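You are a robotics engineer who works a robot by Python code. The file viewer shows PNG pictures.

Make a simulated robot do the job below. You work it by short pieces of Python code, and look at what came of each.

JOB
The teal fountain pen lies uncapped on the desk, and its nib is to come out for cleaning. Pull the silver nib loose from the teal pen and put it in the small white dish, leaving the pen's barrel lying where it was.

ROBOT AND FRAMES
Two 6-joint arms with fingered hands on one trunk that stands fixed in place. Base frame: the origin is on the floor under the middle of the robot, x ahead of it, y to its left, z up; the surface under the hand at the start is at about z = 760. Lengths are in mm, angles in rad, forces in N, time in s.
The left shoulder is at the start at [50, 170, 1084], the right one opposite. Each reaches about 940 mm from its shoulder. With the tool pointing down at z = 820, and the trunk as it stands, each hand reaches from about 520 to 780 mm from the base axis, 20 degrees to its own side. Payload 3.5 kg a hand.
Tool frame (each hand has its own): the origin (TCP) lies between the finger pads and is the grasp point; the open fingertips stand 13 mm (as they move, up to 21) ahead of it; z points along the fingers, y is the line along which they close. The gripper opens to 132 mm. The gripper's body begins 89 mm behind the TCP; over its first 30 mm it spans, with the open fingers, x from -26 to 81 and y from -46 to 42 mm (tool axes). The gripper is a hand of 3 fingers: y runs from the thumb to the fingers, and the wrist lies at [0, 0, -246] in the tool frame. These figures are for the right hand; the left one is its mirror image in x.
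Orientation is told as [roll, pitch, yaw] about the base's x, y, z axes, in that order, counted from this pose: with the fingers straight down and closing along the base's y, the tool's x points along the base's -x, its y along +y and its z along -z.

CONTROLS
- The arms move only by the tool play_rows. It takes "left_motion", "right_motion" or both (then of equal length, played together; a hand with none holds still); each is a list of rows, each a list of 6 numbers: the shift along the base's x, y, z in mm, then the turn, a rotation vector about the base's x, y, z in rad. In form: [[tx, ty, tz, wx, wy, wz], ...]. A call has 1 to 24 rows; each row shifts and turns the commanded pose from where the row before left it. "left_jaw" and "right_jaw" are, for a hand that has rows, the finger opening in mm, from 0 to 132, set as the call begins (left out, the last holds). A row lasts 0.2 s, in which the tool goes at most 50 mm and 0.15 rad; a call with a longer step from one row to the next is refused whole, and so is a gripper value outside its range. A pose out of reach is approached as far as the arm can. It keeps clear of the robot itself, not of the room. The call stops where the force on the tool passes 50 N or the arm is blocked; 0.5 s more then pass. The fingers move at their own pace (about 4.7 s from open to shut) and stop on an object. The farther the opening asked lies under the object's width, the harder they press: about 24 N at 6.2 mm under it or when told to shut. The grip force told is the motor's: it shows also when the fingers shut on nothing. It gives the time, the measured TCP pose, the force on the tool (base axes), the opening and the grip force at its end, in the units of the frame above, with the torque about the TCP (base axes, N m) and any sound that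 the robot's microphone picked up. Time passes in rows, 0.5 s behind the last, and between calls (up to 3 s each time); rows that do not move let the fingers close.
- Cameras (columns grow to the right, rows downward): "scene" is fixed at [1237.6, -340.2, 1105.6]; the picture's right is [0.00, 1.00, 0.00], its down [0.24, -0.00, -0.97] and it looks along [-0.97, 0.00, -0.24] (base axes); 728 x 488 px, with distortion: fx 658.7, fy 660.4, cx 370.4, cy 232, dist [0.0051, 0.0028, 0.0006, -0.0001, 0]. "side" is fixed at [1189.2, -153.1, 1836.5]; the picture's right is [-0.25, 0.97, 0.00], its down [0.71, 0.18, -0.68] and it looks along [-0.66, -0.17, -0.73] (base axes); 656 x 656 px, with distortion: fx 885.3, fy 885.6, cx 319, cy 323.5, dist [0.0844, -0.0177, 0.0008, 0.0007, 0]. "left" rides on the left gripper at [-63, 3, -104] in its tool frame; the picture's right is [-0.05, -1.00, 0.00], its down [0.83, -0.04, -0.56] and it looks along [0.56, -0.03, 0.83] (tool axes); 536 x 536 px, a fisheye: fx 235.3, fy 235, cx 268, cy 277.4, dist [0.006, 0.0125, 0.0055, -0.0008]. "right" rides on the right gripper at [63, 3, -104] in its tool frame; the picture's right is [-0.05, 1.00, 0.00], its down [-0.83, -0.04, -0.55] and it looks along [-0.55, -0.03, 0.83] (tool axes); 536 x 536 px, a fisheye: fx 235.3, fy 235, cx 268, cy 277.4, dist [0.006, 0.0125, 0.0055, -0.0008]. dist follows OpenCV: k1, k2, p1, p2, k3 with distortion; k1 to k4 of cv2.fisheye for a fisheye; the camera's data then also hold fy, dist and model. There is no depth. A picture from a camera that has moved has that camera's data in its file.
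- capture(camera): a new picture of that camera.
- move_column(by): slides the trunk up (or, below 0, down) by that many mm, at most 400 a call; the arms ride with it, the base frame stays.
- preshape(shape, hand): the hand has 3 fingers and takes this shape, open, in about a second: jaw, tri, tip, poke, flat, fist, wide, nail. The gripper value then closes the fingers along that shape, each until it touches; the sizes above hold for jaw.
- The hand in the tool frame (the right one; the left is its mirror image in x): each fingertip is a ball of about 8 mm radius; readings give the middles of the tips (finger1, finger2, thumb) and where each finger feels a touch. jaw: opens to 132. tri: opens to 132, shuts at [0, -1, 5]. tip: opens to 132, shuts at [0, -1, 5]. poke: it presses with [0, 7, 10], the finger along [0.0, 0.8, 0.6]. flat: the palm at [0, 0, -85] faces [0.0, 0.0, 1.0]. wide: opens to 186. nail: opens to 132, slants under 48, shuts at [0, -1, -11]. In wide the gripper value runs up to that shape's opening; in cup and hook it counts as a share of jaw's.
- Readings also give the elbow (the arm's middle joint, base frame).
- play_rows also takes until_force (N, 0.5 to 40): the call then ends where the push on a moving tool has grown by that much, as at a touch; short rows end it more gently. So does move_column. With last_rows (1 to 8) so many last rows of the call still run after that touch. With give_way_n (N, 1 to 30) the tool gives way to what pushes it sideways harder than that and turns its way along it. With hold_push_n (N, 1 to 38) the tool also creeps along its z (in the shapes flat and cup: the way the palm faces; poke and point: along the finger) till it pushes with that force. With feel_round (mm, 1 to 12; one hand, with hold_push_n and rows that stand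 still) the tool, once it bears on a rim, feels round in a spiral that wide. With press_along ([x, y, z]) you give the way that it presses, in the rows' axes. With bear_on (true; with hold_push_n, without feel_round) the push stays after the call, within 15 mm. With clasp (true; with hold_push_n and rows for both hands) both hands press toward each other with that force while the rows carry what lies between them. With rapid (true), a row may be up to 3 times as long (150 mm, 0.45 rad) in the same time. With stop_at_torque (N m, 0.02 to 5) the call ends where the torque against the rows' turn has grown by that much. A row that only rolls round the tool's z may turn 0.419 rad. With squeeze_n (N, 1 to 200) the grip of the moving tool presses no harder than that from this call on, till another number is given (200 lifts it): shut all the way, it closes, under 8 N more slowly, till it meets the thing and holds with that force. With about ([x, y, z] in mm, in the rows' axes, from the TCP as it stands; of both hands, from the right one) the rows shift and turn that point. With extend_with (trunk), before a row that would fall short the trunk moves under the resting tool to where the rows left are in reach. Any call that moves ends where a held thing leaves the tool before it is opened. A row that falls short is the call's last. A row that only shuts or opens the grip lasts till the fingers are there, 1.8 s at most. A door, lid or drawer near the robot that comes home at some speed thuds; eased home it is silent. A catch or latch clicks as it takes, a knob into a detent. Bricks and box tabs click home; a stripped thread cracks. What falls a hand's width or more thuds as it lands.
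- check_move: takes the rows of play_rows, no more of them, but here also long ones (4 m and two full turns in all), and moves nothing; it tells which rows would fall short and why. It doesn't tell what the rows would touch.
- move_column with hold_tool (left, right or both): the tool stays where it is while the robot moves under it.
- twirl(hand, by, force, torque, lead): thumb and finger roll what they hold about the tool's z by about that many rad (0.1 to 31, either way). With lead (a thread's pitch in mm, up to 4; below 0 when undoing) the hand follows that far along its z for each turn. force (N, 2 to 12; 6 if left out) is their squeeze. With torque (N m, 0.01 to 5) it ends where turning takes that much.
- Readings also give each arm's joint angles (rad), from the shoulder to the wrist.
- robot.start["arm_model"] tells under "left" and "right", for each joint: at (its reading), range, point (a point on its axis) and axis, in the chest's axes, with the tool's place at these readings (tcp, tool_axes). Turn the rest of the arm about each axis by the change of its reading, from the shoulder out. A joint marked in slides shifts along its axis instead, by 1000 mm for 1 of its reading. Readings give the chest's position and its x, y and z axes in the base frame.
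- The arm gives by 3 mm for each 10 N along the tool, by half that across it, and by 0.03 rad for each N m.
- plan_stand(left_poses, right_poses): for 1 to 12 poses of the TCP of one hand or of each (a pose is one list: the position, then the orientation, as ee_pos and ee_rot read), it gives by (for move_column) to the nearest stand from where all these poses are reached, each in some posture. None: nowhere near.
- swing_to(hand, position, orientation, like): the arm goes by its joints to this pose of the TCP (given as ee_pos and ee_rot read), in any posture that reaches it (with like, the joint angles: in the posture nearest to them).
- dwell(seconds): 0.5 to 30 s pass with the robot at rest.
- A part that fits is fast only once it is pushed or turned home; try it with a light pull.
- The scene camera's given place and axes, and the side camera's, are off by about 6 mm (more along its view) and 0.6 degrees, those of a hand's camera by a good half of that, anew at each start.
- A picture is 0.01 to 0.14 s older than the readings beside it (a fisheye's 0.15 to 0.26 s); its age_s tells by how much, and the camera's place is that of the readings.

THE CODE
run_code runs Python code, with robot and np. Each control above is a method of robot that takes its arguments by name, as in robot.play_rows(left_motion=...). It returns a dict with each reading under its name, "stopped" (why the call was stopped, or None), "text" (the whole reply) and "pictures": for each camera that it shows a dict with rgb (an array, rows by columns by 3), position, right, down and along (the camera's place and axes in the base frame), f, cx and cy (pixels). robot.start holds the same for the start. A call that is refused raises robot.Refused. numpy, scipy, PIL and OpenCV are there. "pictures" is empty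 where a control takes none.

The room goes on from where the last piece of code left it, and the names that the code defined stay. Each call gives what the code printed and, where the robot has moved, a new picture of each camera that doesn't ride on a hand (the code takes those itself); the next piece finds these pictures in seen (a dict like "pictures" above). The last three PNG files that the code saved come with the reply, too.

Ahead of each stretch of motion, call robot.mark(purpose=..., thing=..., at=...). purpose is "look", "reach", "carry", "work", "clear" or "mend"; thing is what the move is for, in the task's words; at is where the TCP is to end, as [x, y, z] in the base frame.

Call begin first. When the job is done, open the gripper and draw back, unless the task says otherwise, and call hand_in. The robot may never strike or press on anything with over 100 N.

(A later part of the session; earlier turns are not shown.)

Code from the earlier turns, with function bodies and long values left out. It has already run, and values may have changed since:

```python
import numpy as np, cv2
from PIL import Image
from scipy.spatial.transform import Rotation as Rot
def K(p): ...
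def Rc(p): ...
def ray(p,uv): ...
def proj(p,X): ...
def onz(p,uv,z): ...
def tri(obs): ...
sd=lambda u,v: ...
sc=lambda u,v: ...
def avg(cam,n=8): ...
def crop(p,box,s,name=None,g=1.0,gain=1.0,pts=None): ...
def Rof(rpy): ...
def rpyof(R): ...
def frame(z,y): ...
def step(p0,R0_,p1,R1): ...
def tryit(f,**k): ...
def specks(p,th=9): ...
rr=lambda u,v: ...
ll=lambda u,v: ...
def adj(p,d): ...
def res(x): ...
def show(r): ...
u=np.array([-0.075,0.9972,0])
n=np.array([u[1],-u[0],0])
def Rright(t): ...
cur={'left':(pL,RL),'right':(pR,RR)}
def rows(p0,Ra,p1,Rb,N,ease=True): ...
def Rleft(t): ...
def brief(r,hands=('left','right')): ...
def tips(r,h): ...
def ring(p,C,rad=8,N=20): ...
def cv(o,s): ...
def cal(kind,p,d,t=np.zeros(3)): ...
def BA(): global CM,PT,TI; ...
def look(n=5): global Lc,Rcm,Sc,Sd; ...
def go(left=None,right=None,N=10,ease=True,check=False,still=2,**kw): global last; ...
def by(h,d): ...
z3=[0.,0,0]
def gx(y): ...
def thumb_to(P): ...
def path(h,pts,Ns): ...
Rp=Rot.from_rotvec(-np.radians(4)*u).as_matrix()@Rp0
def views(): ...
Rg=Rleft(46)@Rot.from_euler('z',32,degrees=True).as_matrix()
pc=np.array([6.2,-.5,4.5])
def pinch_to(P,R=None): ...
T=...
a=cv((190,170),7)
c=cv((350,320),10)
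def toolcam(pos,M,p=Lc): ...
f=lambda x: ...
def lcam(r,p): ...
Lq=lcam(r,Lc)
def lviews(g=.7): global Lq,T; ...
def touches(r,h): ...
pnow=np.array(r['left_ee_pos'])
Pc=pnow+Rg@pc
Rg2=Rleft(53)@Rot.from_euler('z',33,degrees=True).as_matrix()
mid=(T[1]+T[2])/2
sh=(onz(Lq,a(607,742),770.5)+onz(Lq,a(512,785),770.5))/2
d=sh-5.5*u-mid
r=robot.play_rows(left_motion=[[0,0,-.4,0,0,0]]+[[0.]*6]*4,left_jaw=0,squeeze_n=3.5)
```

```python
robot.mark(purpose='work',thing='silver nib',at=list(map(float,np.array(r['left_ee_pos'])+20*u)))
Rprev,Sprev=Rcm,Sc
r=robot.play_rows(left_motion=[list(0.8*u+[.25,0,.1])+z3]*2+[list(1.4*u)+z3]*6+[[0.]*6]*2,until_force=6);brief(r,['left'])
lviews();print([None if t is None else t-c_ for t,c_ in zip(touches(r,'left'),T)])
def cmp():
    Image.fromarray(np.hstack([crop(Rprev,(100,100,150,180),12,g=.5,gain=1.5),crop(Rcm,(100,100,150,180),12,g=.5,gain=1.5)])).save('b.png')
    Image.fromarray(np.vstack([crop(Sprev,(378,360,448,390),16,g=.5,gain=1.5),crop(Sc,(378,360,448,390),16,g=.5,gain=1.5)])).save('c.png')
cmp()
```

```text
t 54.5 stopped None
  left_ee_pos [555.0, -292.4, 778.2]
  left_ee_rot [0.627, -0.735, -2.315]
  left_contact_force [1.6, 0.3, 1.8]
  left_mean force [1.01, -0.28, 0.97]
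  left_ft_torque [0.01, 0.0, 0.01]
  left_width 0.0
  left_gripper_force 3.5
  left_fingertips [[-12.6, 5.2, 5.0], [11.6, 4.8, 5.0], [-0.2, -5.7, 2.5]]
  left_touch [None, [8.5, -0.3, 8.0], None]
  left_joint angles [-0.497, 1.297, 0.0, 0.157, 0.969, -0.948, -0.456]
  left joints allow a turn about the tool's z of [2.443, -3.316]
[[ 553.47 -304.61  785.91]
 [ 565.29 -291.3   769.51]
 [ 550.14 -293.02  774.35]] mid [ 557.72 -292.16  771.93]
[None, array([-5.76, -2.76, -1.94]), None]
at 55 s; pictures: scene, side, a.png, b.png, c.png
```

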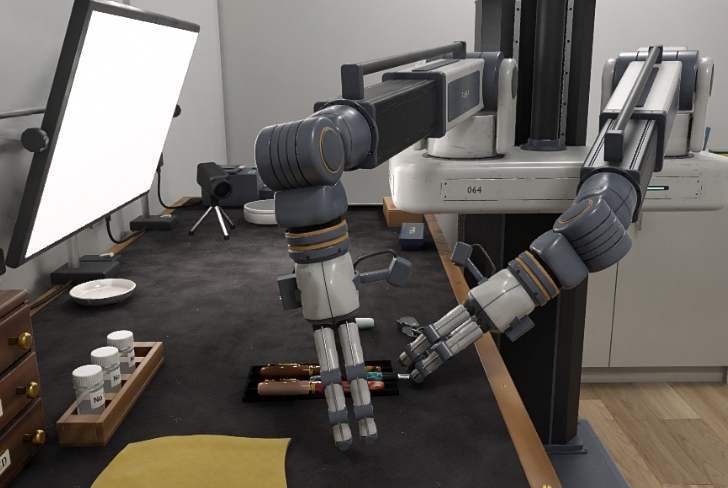

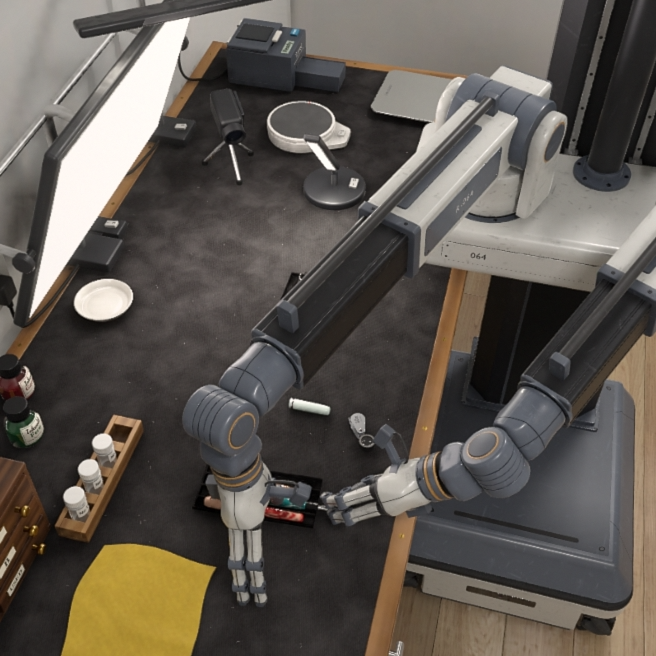

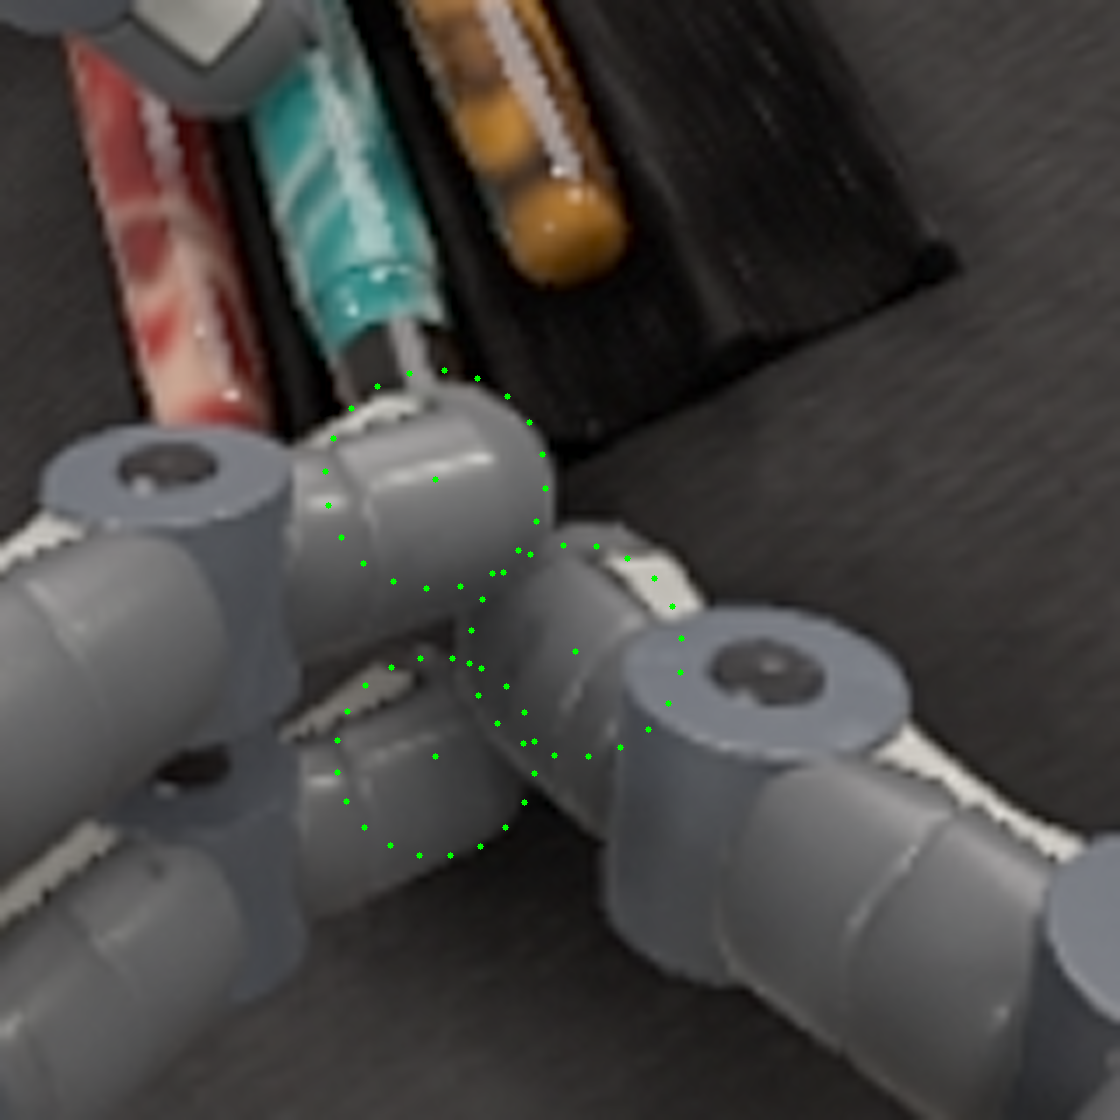

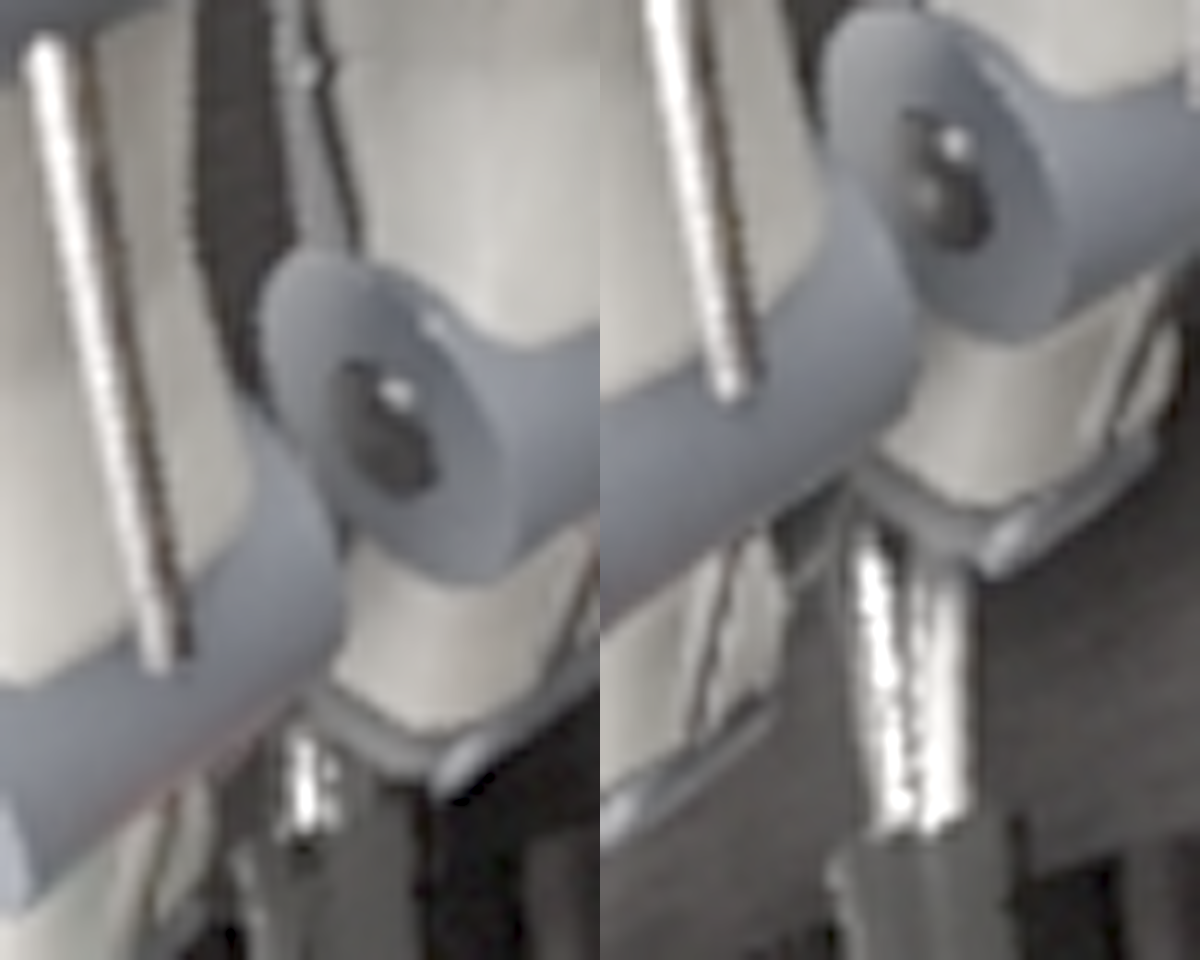

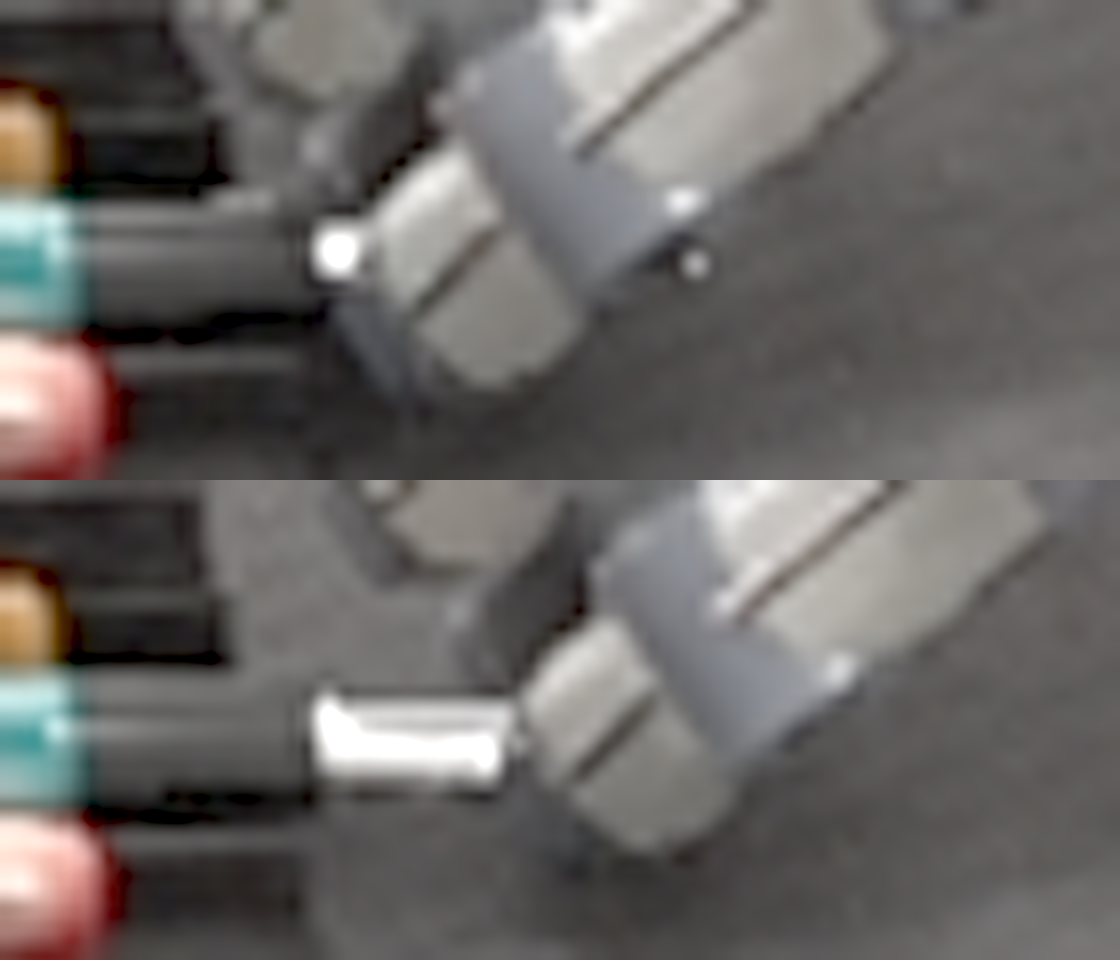

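```python
cur['right']=(np.array([643.9,-365,788.5]),Rp);cur['left']=(np.array(r['left_ee_pos']),Rg2)
Rg3=Rleft(50)@Rot.from_euler('z',38,degrees=True).as_matrix()
Pc=cur['left'][0]+Rg2@pc;pr=cur['right'][0]
robot.mark(purpose='mend',thing="teal pen's barrel",at=list(map(float,pr-28*u)))
lm,le=path('left',[pinch_to(Pc+[0,0,2.5],Rg2),pinch_to(Pc+[0,0,5.5]-8*u,Rg3)],[3,7])
rm,re=path('right',[(pr,None),(pr+[0,0,6],None),(pr+[0,0,7]-24*u,None),(pr+[0,0,4.5]-28*u-1.0*n,None)],[2,2,4,2])
r=robot.play_rows(left_motion=lm+[[0.]*6]*2,right_motion=rm+[[0.]*6]*2,left_jaw=13);cur['left']=le;cur['right']=re;brief(r)
look();Lq=lcam(r,Lc);TR=tips(r,'right');print(TR[2])
crop(Lq,(180,90,360,330),5,'a.png',g=.7,pts=np.vstack([ring(Lq,TR[2]),TR[2]-[0,0,18]]))
crop(Rcm,(80,90,240,330),5,'b.png',g=.7,pts=np.vstack([ring(Rcm,TR[2]),TR[2]-[0,0,18]]))
crop(Sc,(290,320,470,410),7,'c.png',g=.6)
```

```text
t 57.9 stopped None
  left_ee_pos [556.1, -300.4, 783.7]
  left_ee_rot [0.633, -0.649, -2.373]
  left_contact_force [0.7, -0.1, 0.1]
  left_mean force [-0.24, -0.22, 0.0]
  left_ft_torque [0.01, 0.0, -0.01]
  left_width 12.7
  left_gripper_force 0.1
  left_fingertips [[-12.3, 13.9, 5.8], [12.0, 15.4, 5.4], [-0.1, -16.3, 4.8]]
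  left_joint angles [-0.522, 1.326, 0.0, 0.162, 0.887, -0.955, -0.459]
  right_ee_pos [643.4, -391.6, 788.2]
  right_ee_rot [0.066, 0.174, -1.485]
  right_contact_force [1.3, 1.3, 1.7]
  right_mean force [0.49, 1.0, 1.84]
  right_ft_torque [0.0, 0.12, -0.05]
  right_width 131.0
  right_gripper_force 0.0
  right_fingertips [[12.7, 74.0, 4.9], [-12.3, 73.3, 5.5], [0.2, -75.5, 3.9]]
  right_touch [None, None, [-0.5, -77.1, 11.2]]
  right_joint angles [0.428, 1.491, 0.0, 0.22, 0.183, -1.52, -0.52]
  left joints allow a turn about the tool's z of [2.443, -3.491]
  right joints allow a turn about the tool's z of [3.491, -2.443]
[ 568.45 -396.31  779.5 ]
at 58 s; pictures: scene, side, a.png, b.png, c.png
```

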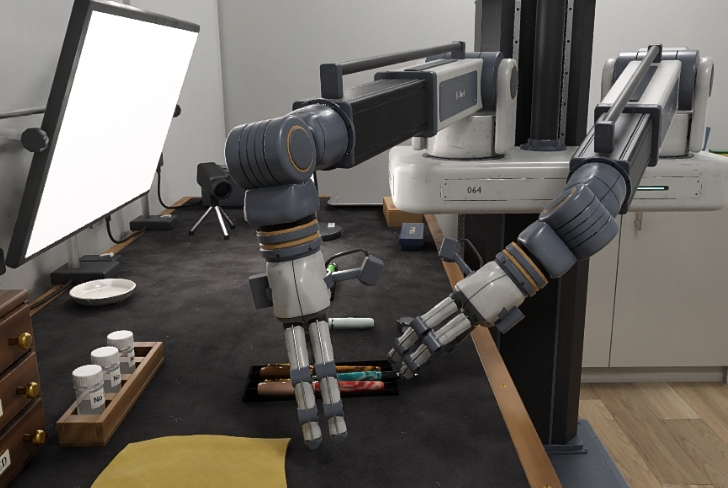

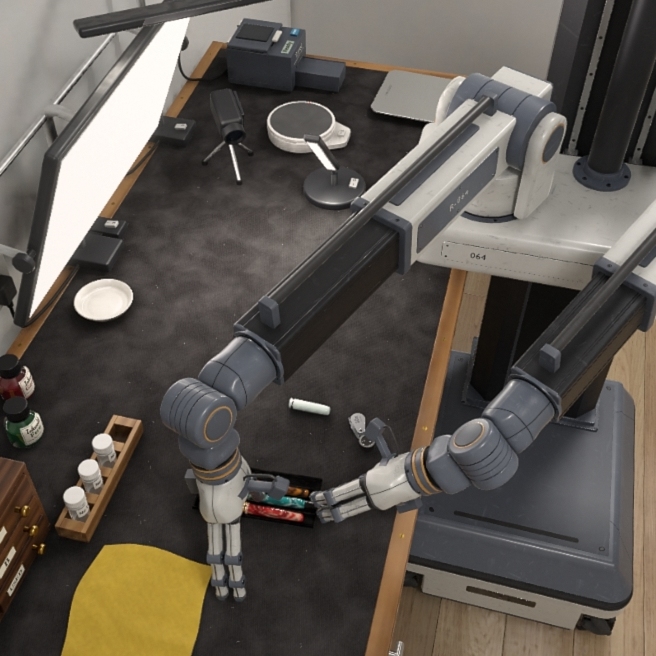

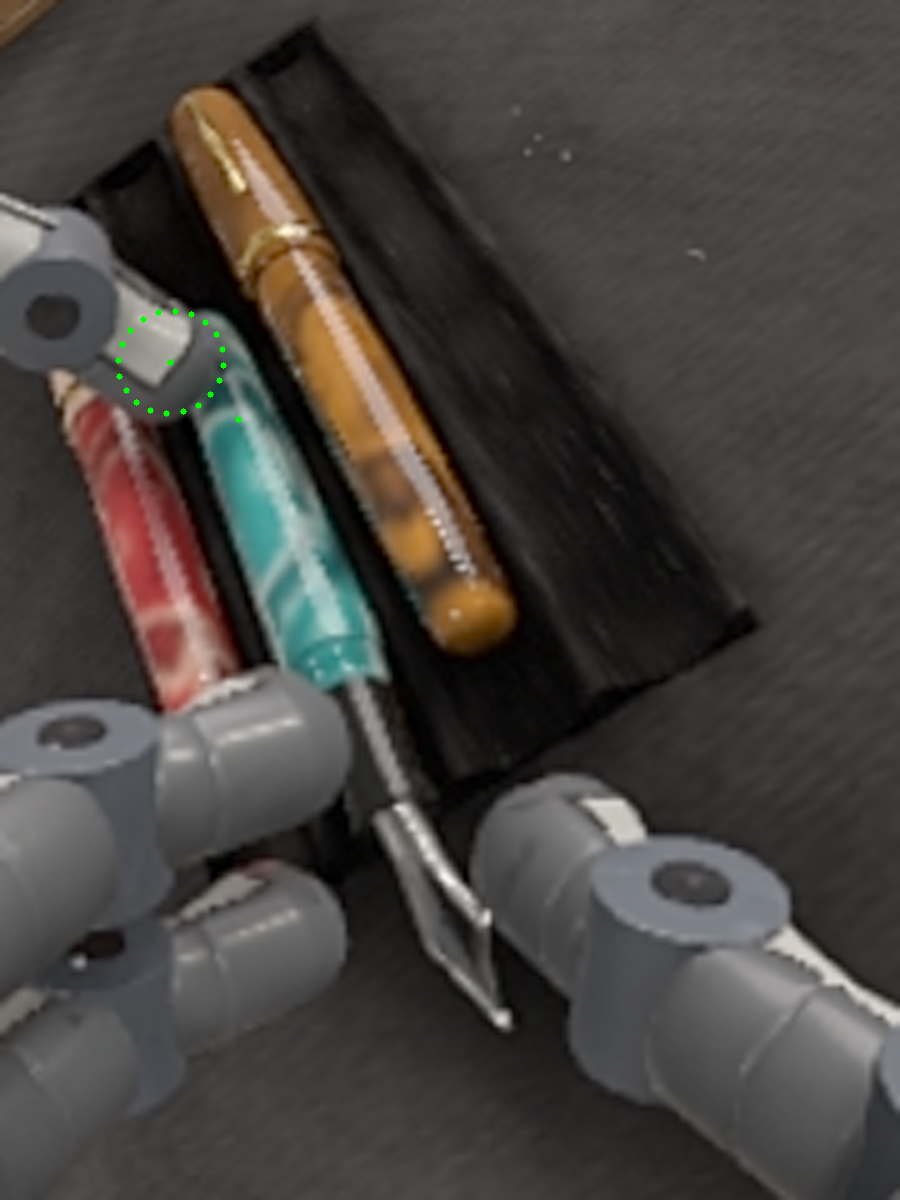

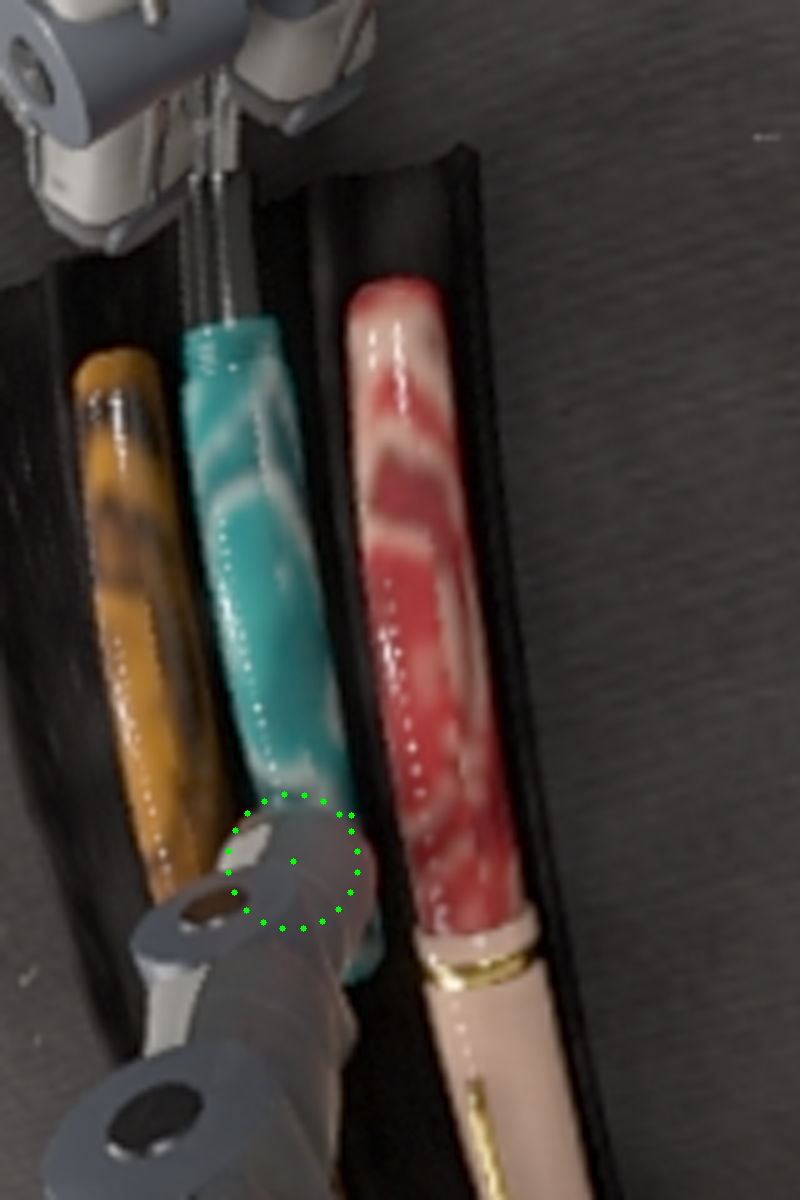

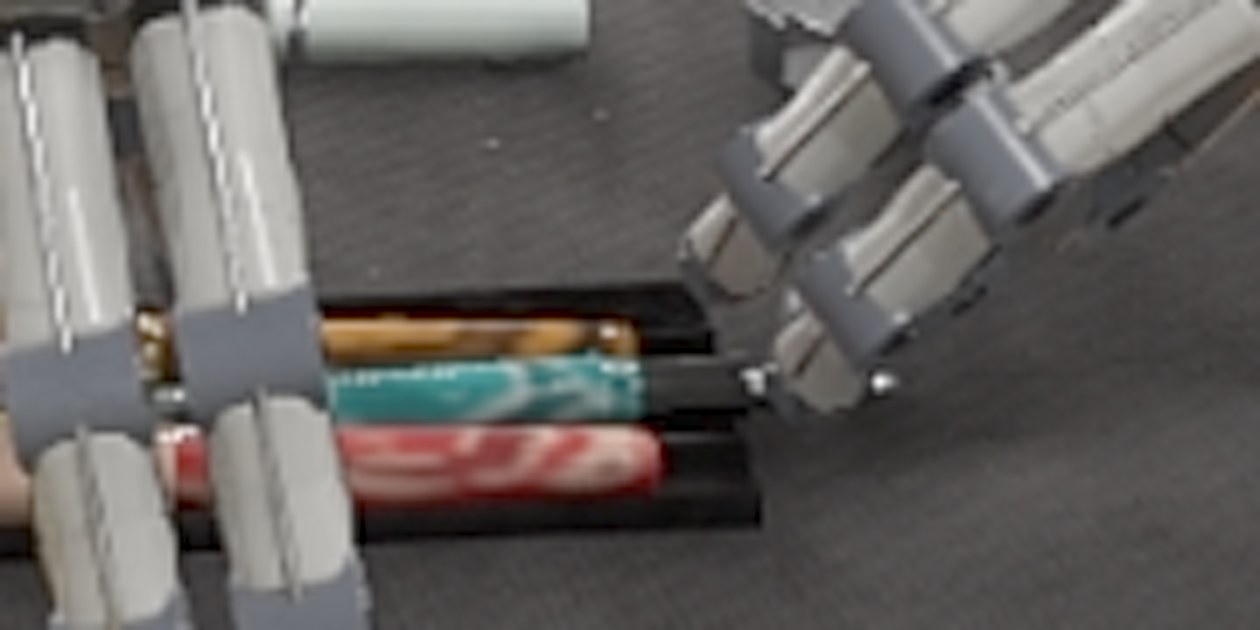

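```python
robot.mark(purpose='work',thing="teal pen's barrel",at=[643.4,-391.6,786])
r=robot.play_rows(right_motion=[[0.]*6]*4,hold_push_n=9,press_along=[0,0,-1],bear_on=True);brief(r)
lviews();crop(Rcm,(70,50,190,190),7,'b.png',g=.6)
```

```text
t 59.1 stopped None
  left_ee_pos [556.0, -300.2, 783.8]
  left_ee_rot [0.635, -0.65, -2.373]
  left_contact_force [-0.6, -0.1, 0.4]
  left_mean force [-0.13, 0.46, 0.05]
  left_ft_torque [0.02, 0.02, 0.0]
  left_width 12.7
  left_gripper_force 0.0
  left_fingertips [[-12.3, 13.9, 5.8], [12.0, 15.4, 5.4], [-0.1, -16.3, 4.8]]
  left_joint angles [-0.522, 1.325, 0.0, 0.162, 0.887, -0.955, -0.459]
  right_ee_pos [645.2, -391.3, 787.4]
  right_ee_rot [0.055, 0.174, -1.49]
  right_contact_force [2.0, 2.2, 6.1]
  right_mean force [1.96, 1.11, 5.66]
  right_still pressing with 9
  right_ft_torque [-0.02, 0.48, -0.05]
  right_width 131.5
  right_gripper_force 0.0
  right_fingertips [[12.7, 74.0, 4.9], [-12.3, 73.3, 5.5], [0.2, -75.5, 3.9]]
  right_touch [None, None, [-1.0, -77.0, 10.8]]
  right_joint angles [0.426, 1.489, 0.0, 0.223, 0.18, -1.525, -0.517]
  right joints allow a turn about the tool's z of [3.491, -2.443]
[[ 560.69 -316.02  794.09]
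 [ 575.8  -302.76  780.35]
 [ 542.91 -298.56  773.09]] mid [ 559.35 -300.66  776.72]
at 59 s; pictures: scene, side, a.png, c.png, b.png
```

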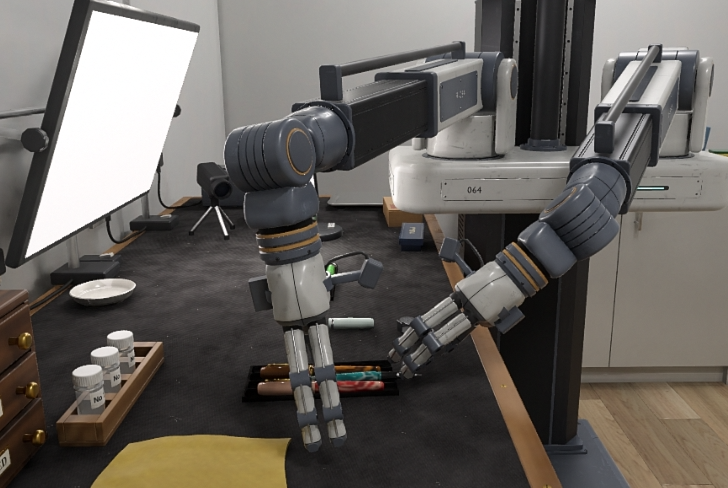

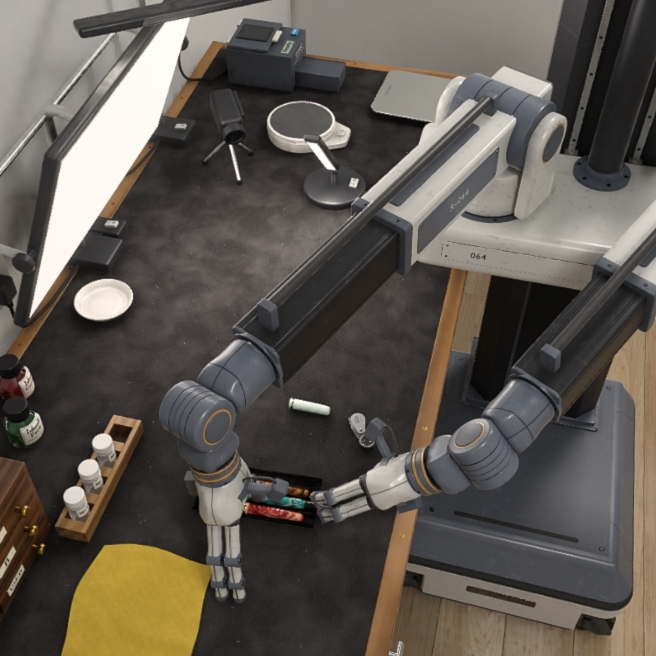

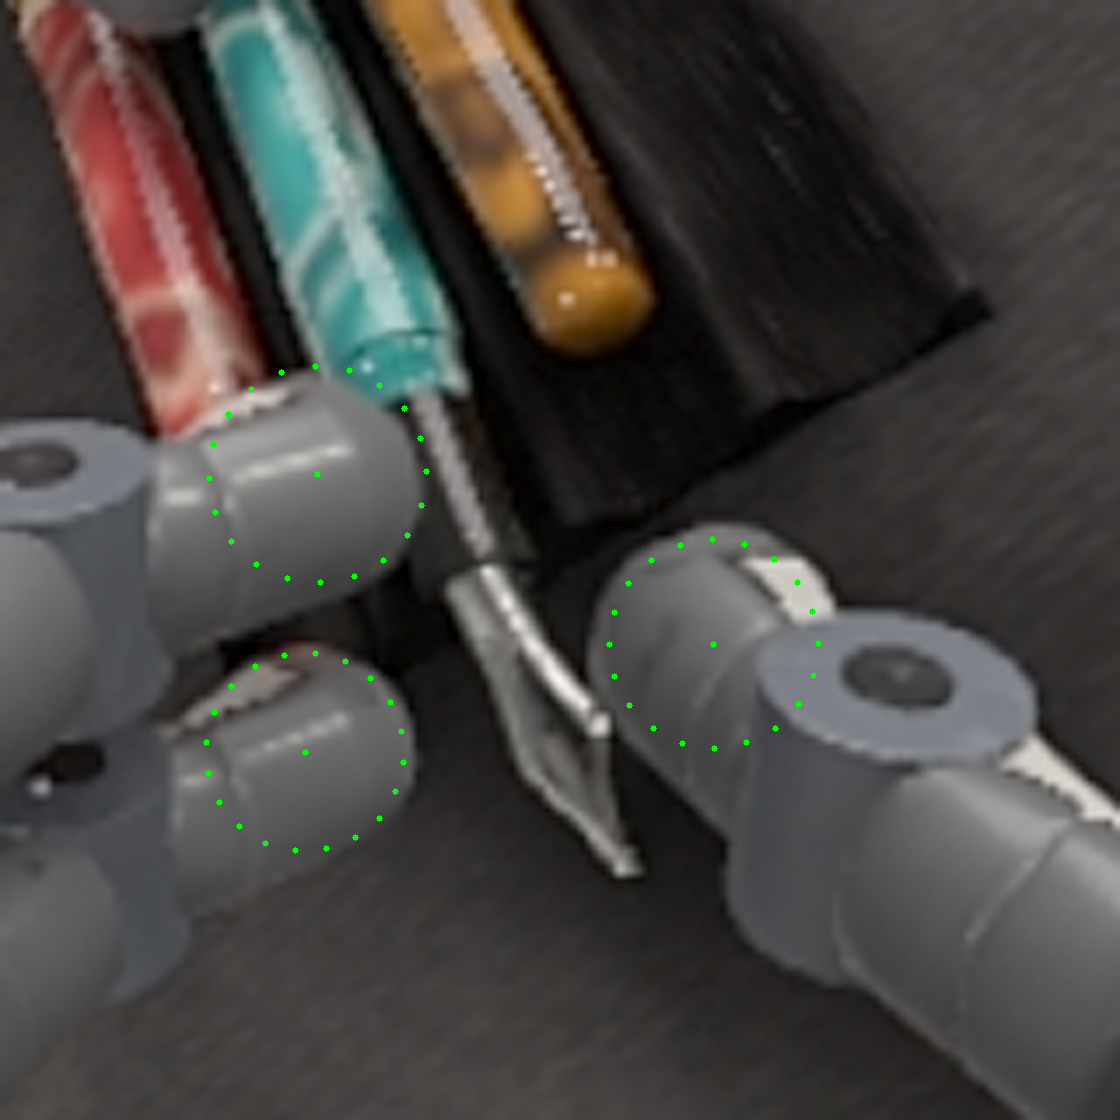

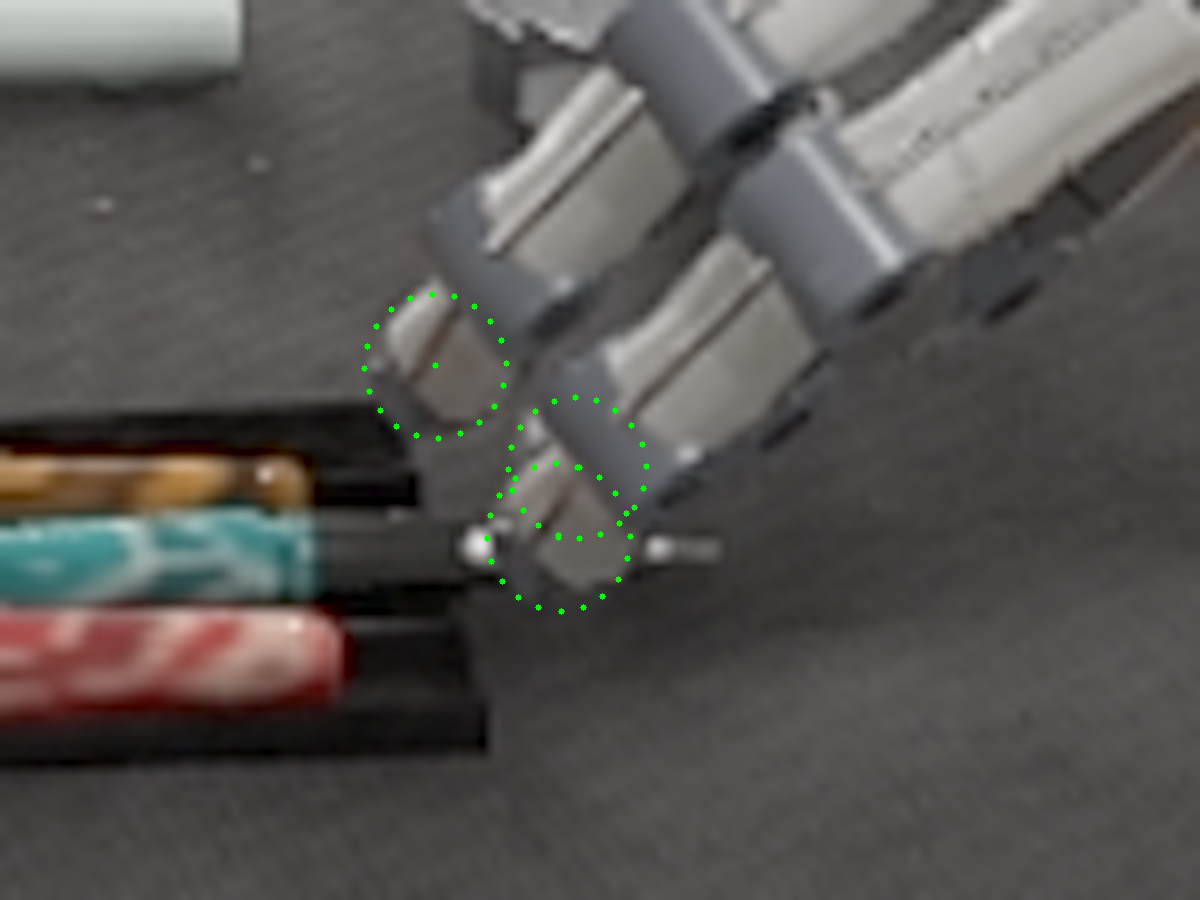

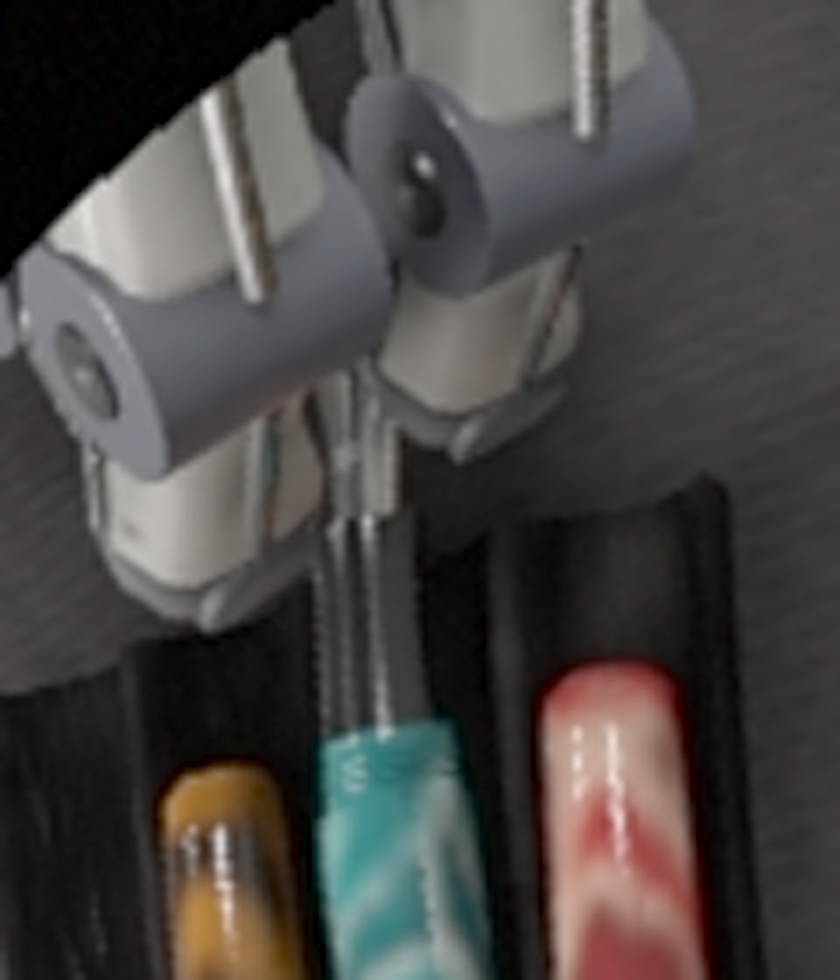

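```python
b=cv((70,50),7)
for k,A_,C_,B_ in [('base',(475,575),(463,527),(358,517)),('tip',(632,872),(722,548),None),('tealend',(412,398),(314,556),(388,728)),('trayBR',(985,290),(398,404),None),('brR',(608,335),(308,490),(215,763))]:
    print(k,*tri([(Lq,a(*A_)),(Sc,c(*C_))]), tri([(Lq,a(*A_)),(Rcm,b(*B_))]) if B_ else '')
for z in(769,771,773): print(z,onz(Lq,a(612,720),z),onz(Lq,a(521,775),z))
Rr=Rof(r['left_ee_rot']);p=np.array(r['left_ee_pos'])
for y1,y2 in[(-11.5,10.5),(-9.5,8.8),(-7,7.5)]: print(p+Rr@[0,y1,3.6],p+Rr@[12,y2,5.3],p+Rr@[-12,y2-2,5])
```

```text
base [ 559.6  -312.78  773.79] [0.2, 0.2] (array([ 560.43, -314.44,  771.36]), [0.3, 0.3])
tip [ 556.52 -284.08  769.86] [1.4, 1.4] 
tealend [ 560.99 -330.98  771.78] [1.5, 1.5] (array([ 561.9 , -333.42,  770.07]), [0.6, 0.6])
trayBR [ 512.4  -318.34  766.96] [0.0, 0.0] 
brR [ 542.53 -329.77  770.04] [0.2, 0.2] (array([ 542.81, -332.05,  767.33]), [0.8, 0.8])
769 [ 554.11 -298.01  769.  ] [ 563.17 -297.11  769.  ]
771 [ 553.42 -297.27  771.  ] [ 562.32 -296.38  771.  ]
773 [ 552.73 -296.53  773.  ] [ 561.48 -295.65  773.  ]
[ 546.82 -299.17  776.06] [ 571.78 -301.07  778.1 ] [ 556.39 -313.46  791.87]
[ 548.46 -299.83  777.01] [ 570.39 -300.51  777.3 ] [ 555.   -312.9   791.07]
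[ 550.5  -300.65  778.19] [ 569.33 -300.08  776.68] [ 553.94 -312.48  790.45]
at 59 s; pictures: none, as the robot has not moved
```

```python
robot.mark(purpose='reach',thing='silver nib',at=[555,-303.3,777.5])
r=robot.play_rows(left_motion=[[-.5,-1.55,-1.0,0,0,0]]*2+[[0,0,-.8,0,0,0]]*6,left_jaw=7,until_force=1.3);brief(r,['left'])
lviews();crop(Rcm,(70,50,190,190),7,'b.png',g=.6);print([None if t is None else t-c_ for t,c_ in zip(touches(r,'left'),T)])
```

```text
t 61.7 stopped stopped in row 8 (left hand): the force on the tool changed by as much as was asked; the commanded pose now lies on the row's line, as far along as the tool got
  left_ee_pos [554.6, -303.2, 778.7]
  left_ee_rot [0.635, -0.651, -2.373]
  left_contact_force [-0.7, 0.0, 2.2]
  left_ft_torque [-0.02, 0.03, 0.02]
  left_width 6.3
  left_gripper_force 0.0
  left_fingertips [[-12.2, 11.4, 6.6], [12.0, 12.5, 5.4], [-0.1, -11.4, 4.6]]
  left_touch [None, None, [5.5, -13.3, 14.5]]
  left_joint angles [-0.527, 1.318, 0.0, 0.164, 0.89, -0.946, -0.463]
  left joints allow a turn about the tool's z of [2.443, -3.491]
  stopped in row 8 (left hand) the force on the tool changed by as much as was asked; the commanded pose now lies on the row's line, as far along as the tool got
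[[ 557.36 -318.75  787.25]
 [ 572.02 -304.81  773.87]
 [ 545.5  -303.03  770.44]] mid [ 558.76 -303.92  772.15]
[None, None, array([  2.26,  -3.86, -10.63])]
at 62 s; pictures: scene, side, a.png, c.png, b.png
```

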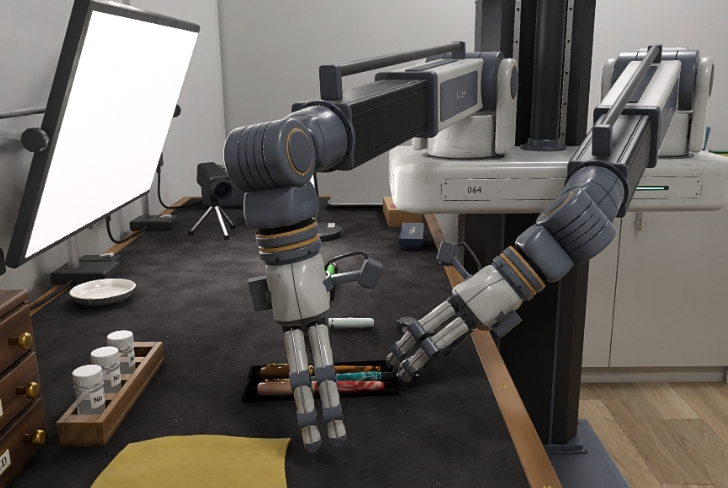

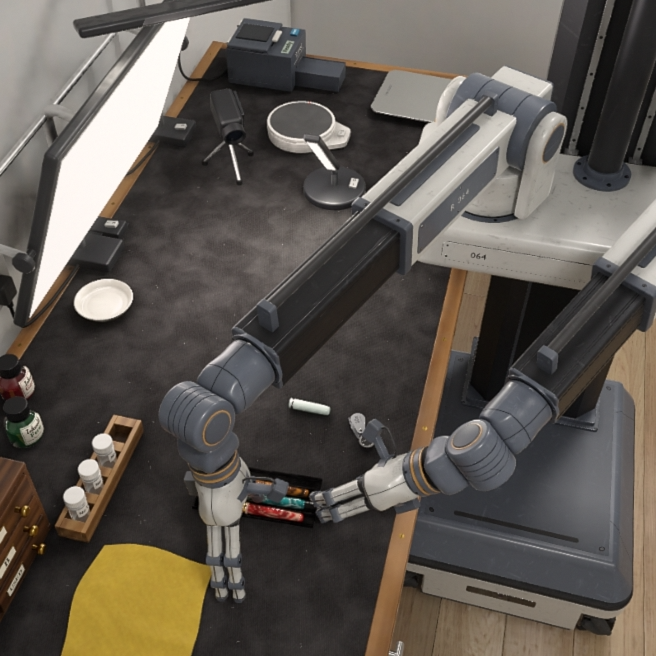

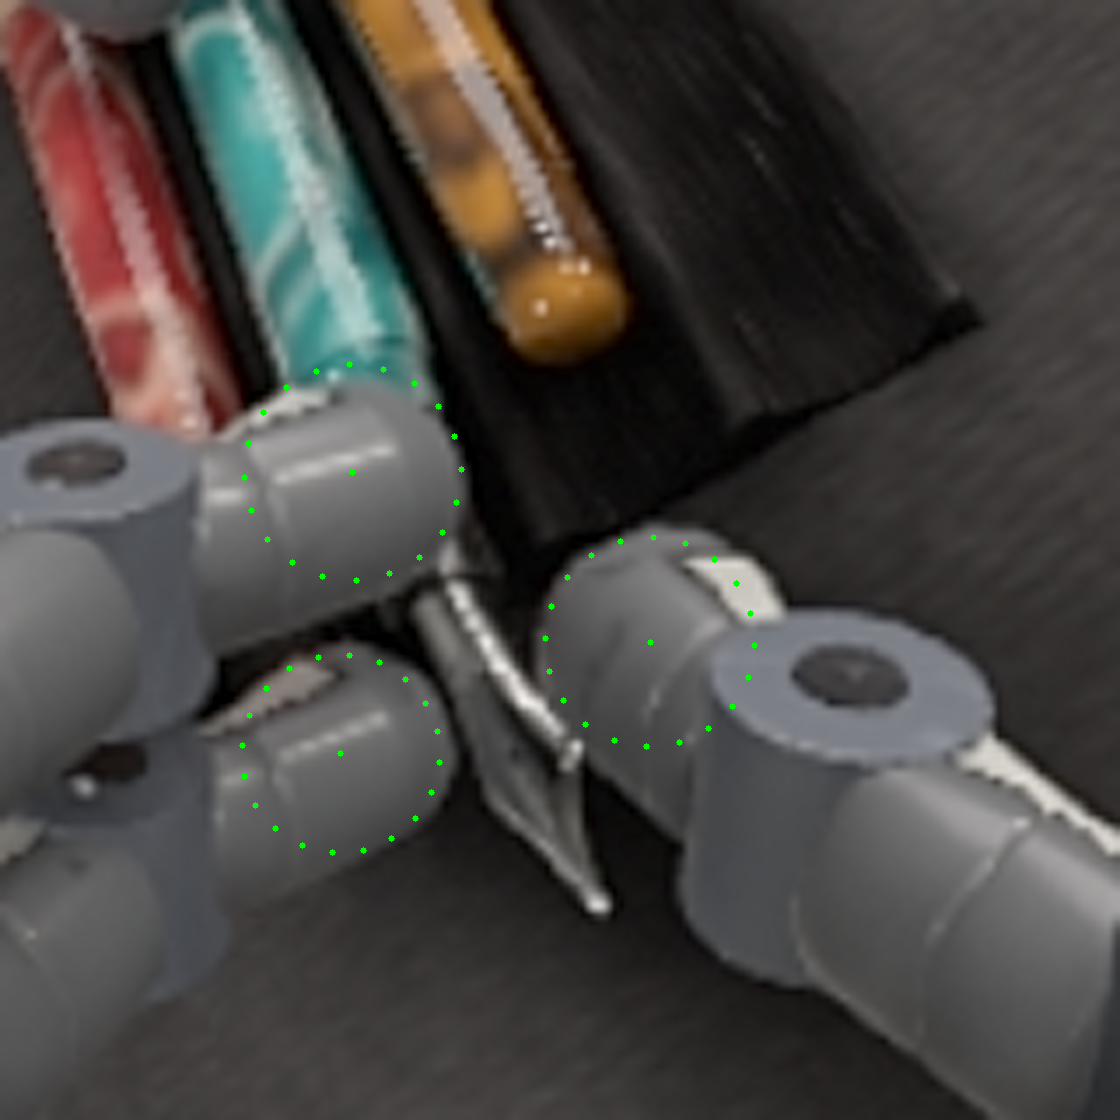

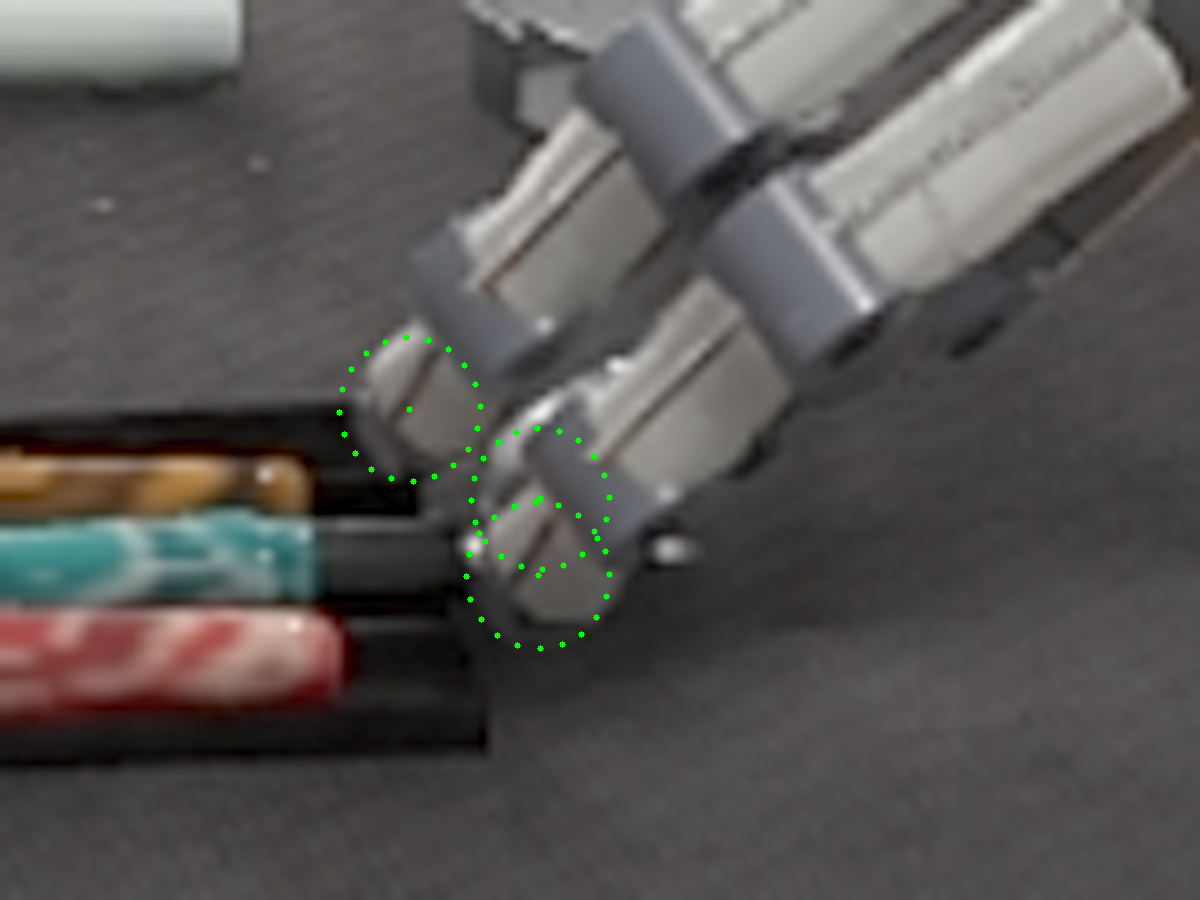

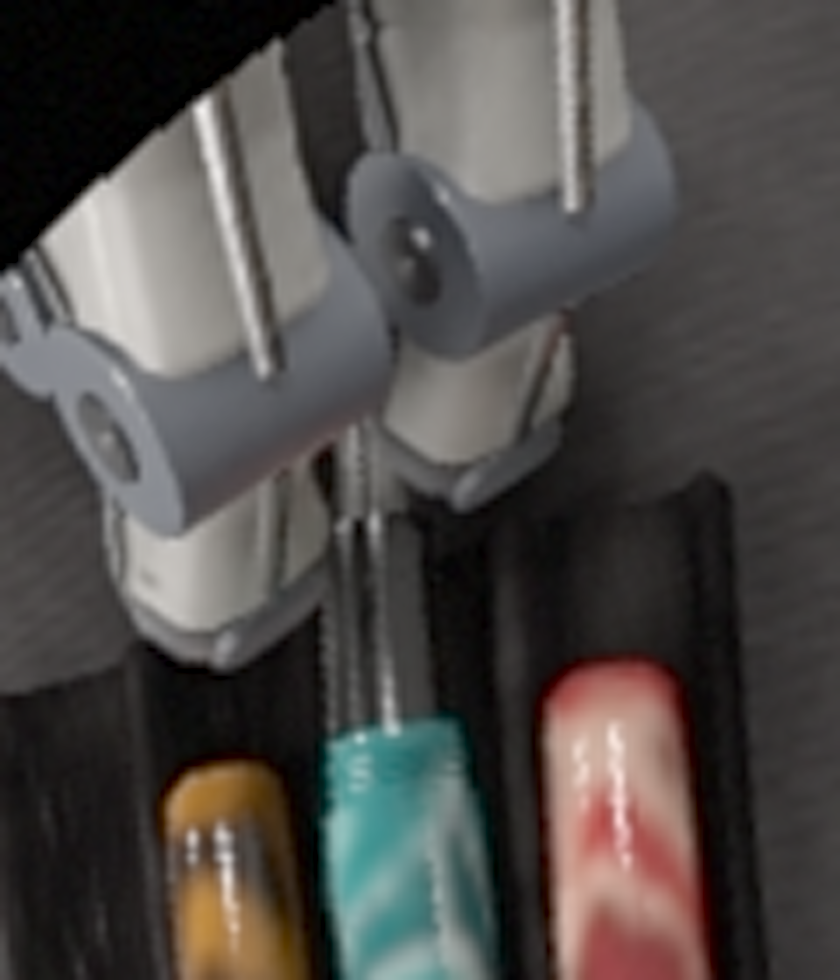

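```python
r=robot.play_rows(left_motion=[[0,0,-.45,0,0,0]]*2+[[0.]*6]*3,left_jaw=2,squeeze_n=2.5);brief(r,['left'])
def v2():
    lviews();crop(Rcm,(70,50,190,190),7,'b.png',g=.6);print([None if t is None else t-c_ for t,c_ in zip(touches(r,'left'),T)])
v2()
```

```text
t 63.3 stopped None
  left_ee_pos [554.2, -303.2, 778.2]
  left_ee_rot [0.635, -0.65, -2.373]
  left_contact_force [0.6, -0.3, 1.4]
  left_mean force [0.81, 0.08, 1.17]
  left_ft_torque [0.02, -0.01, -0.01]
  left_width 0.3
  left_gripper_force 2.4
  left_fingertips [[-12.1, 5.8, 5.1], [11.9, 9.3, 5.8], [0.7, -8.0, 4.2]]
  left_touch [None, [9.8, 2.8, 7.1], [6.8, -4.1, 5.4]]
  left_joint angles [-0.527, 1.316, 0.0, 0.164, 0.89, -0.944, -0.464]
  left joints allow a turn about the tool's z of [2.443, -3.491]
[[ 552.33 -315.71  784.99]
 [ 568.97 -304.11  771.67]
 [ 548.32 -303.39  771.31]] mid [ 558.65 -303.75  771.49]
[None, array([-6.44, -0.02, -2.63]), array([ 6.75,  1.17, -2.62])]
at 63 s; pictures: scene, side, a.png, c.png, b.png
```

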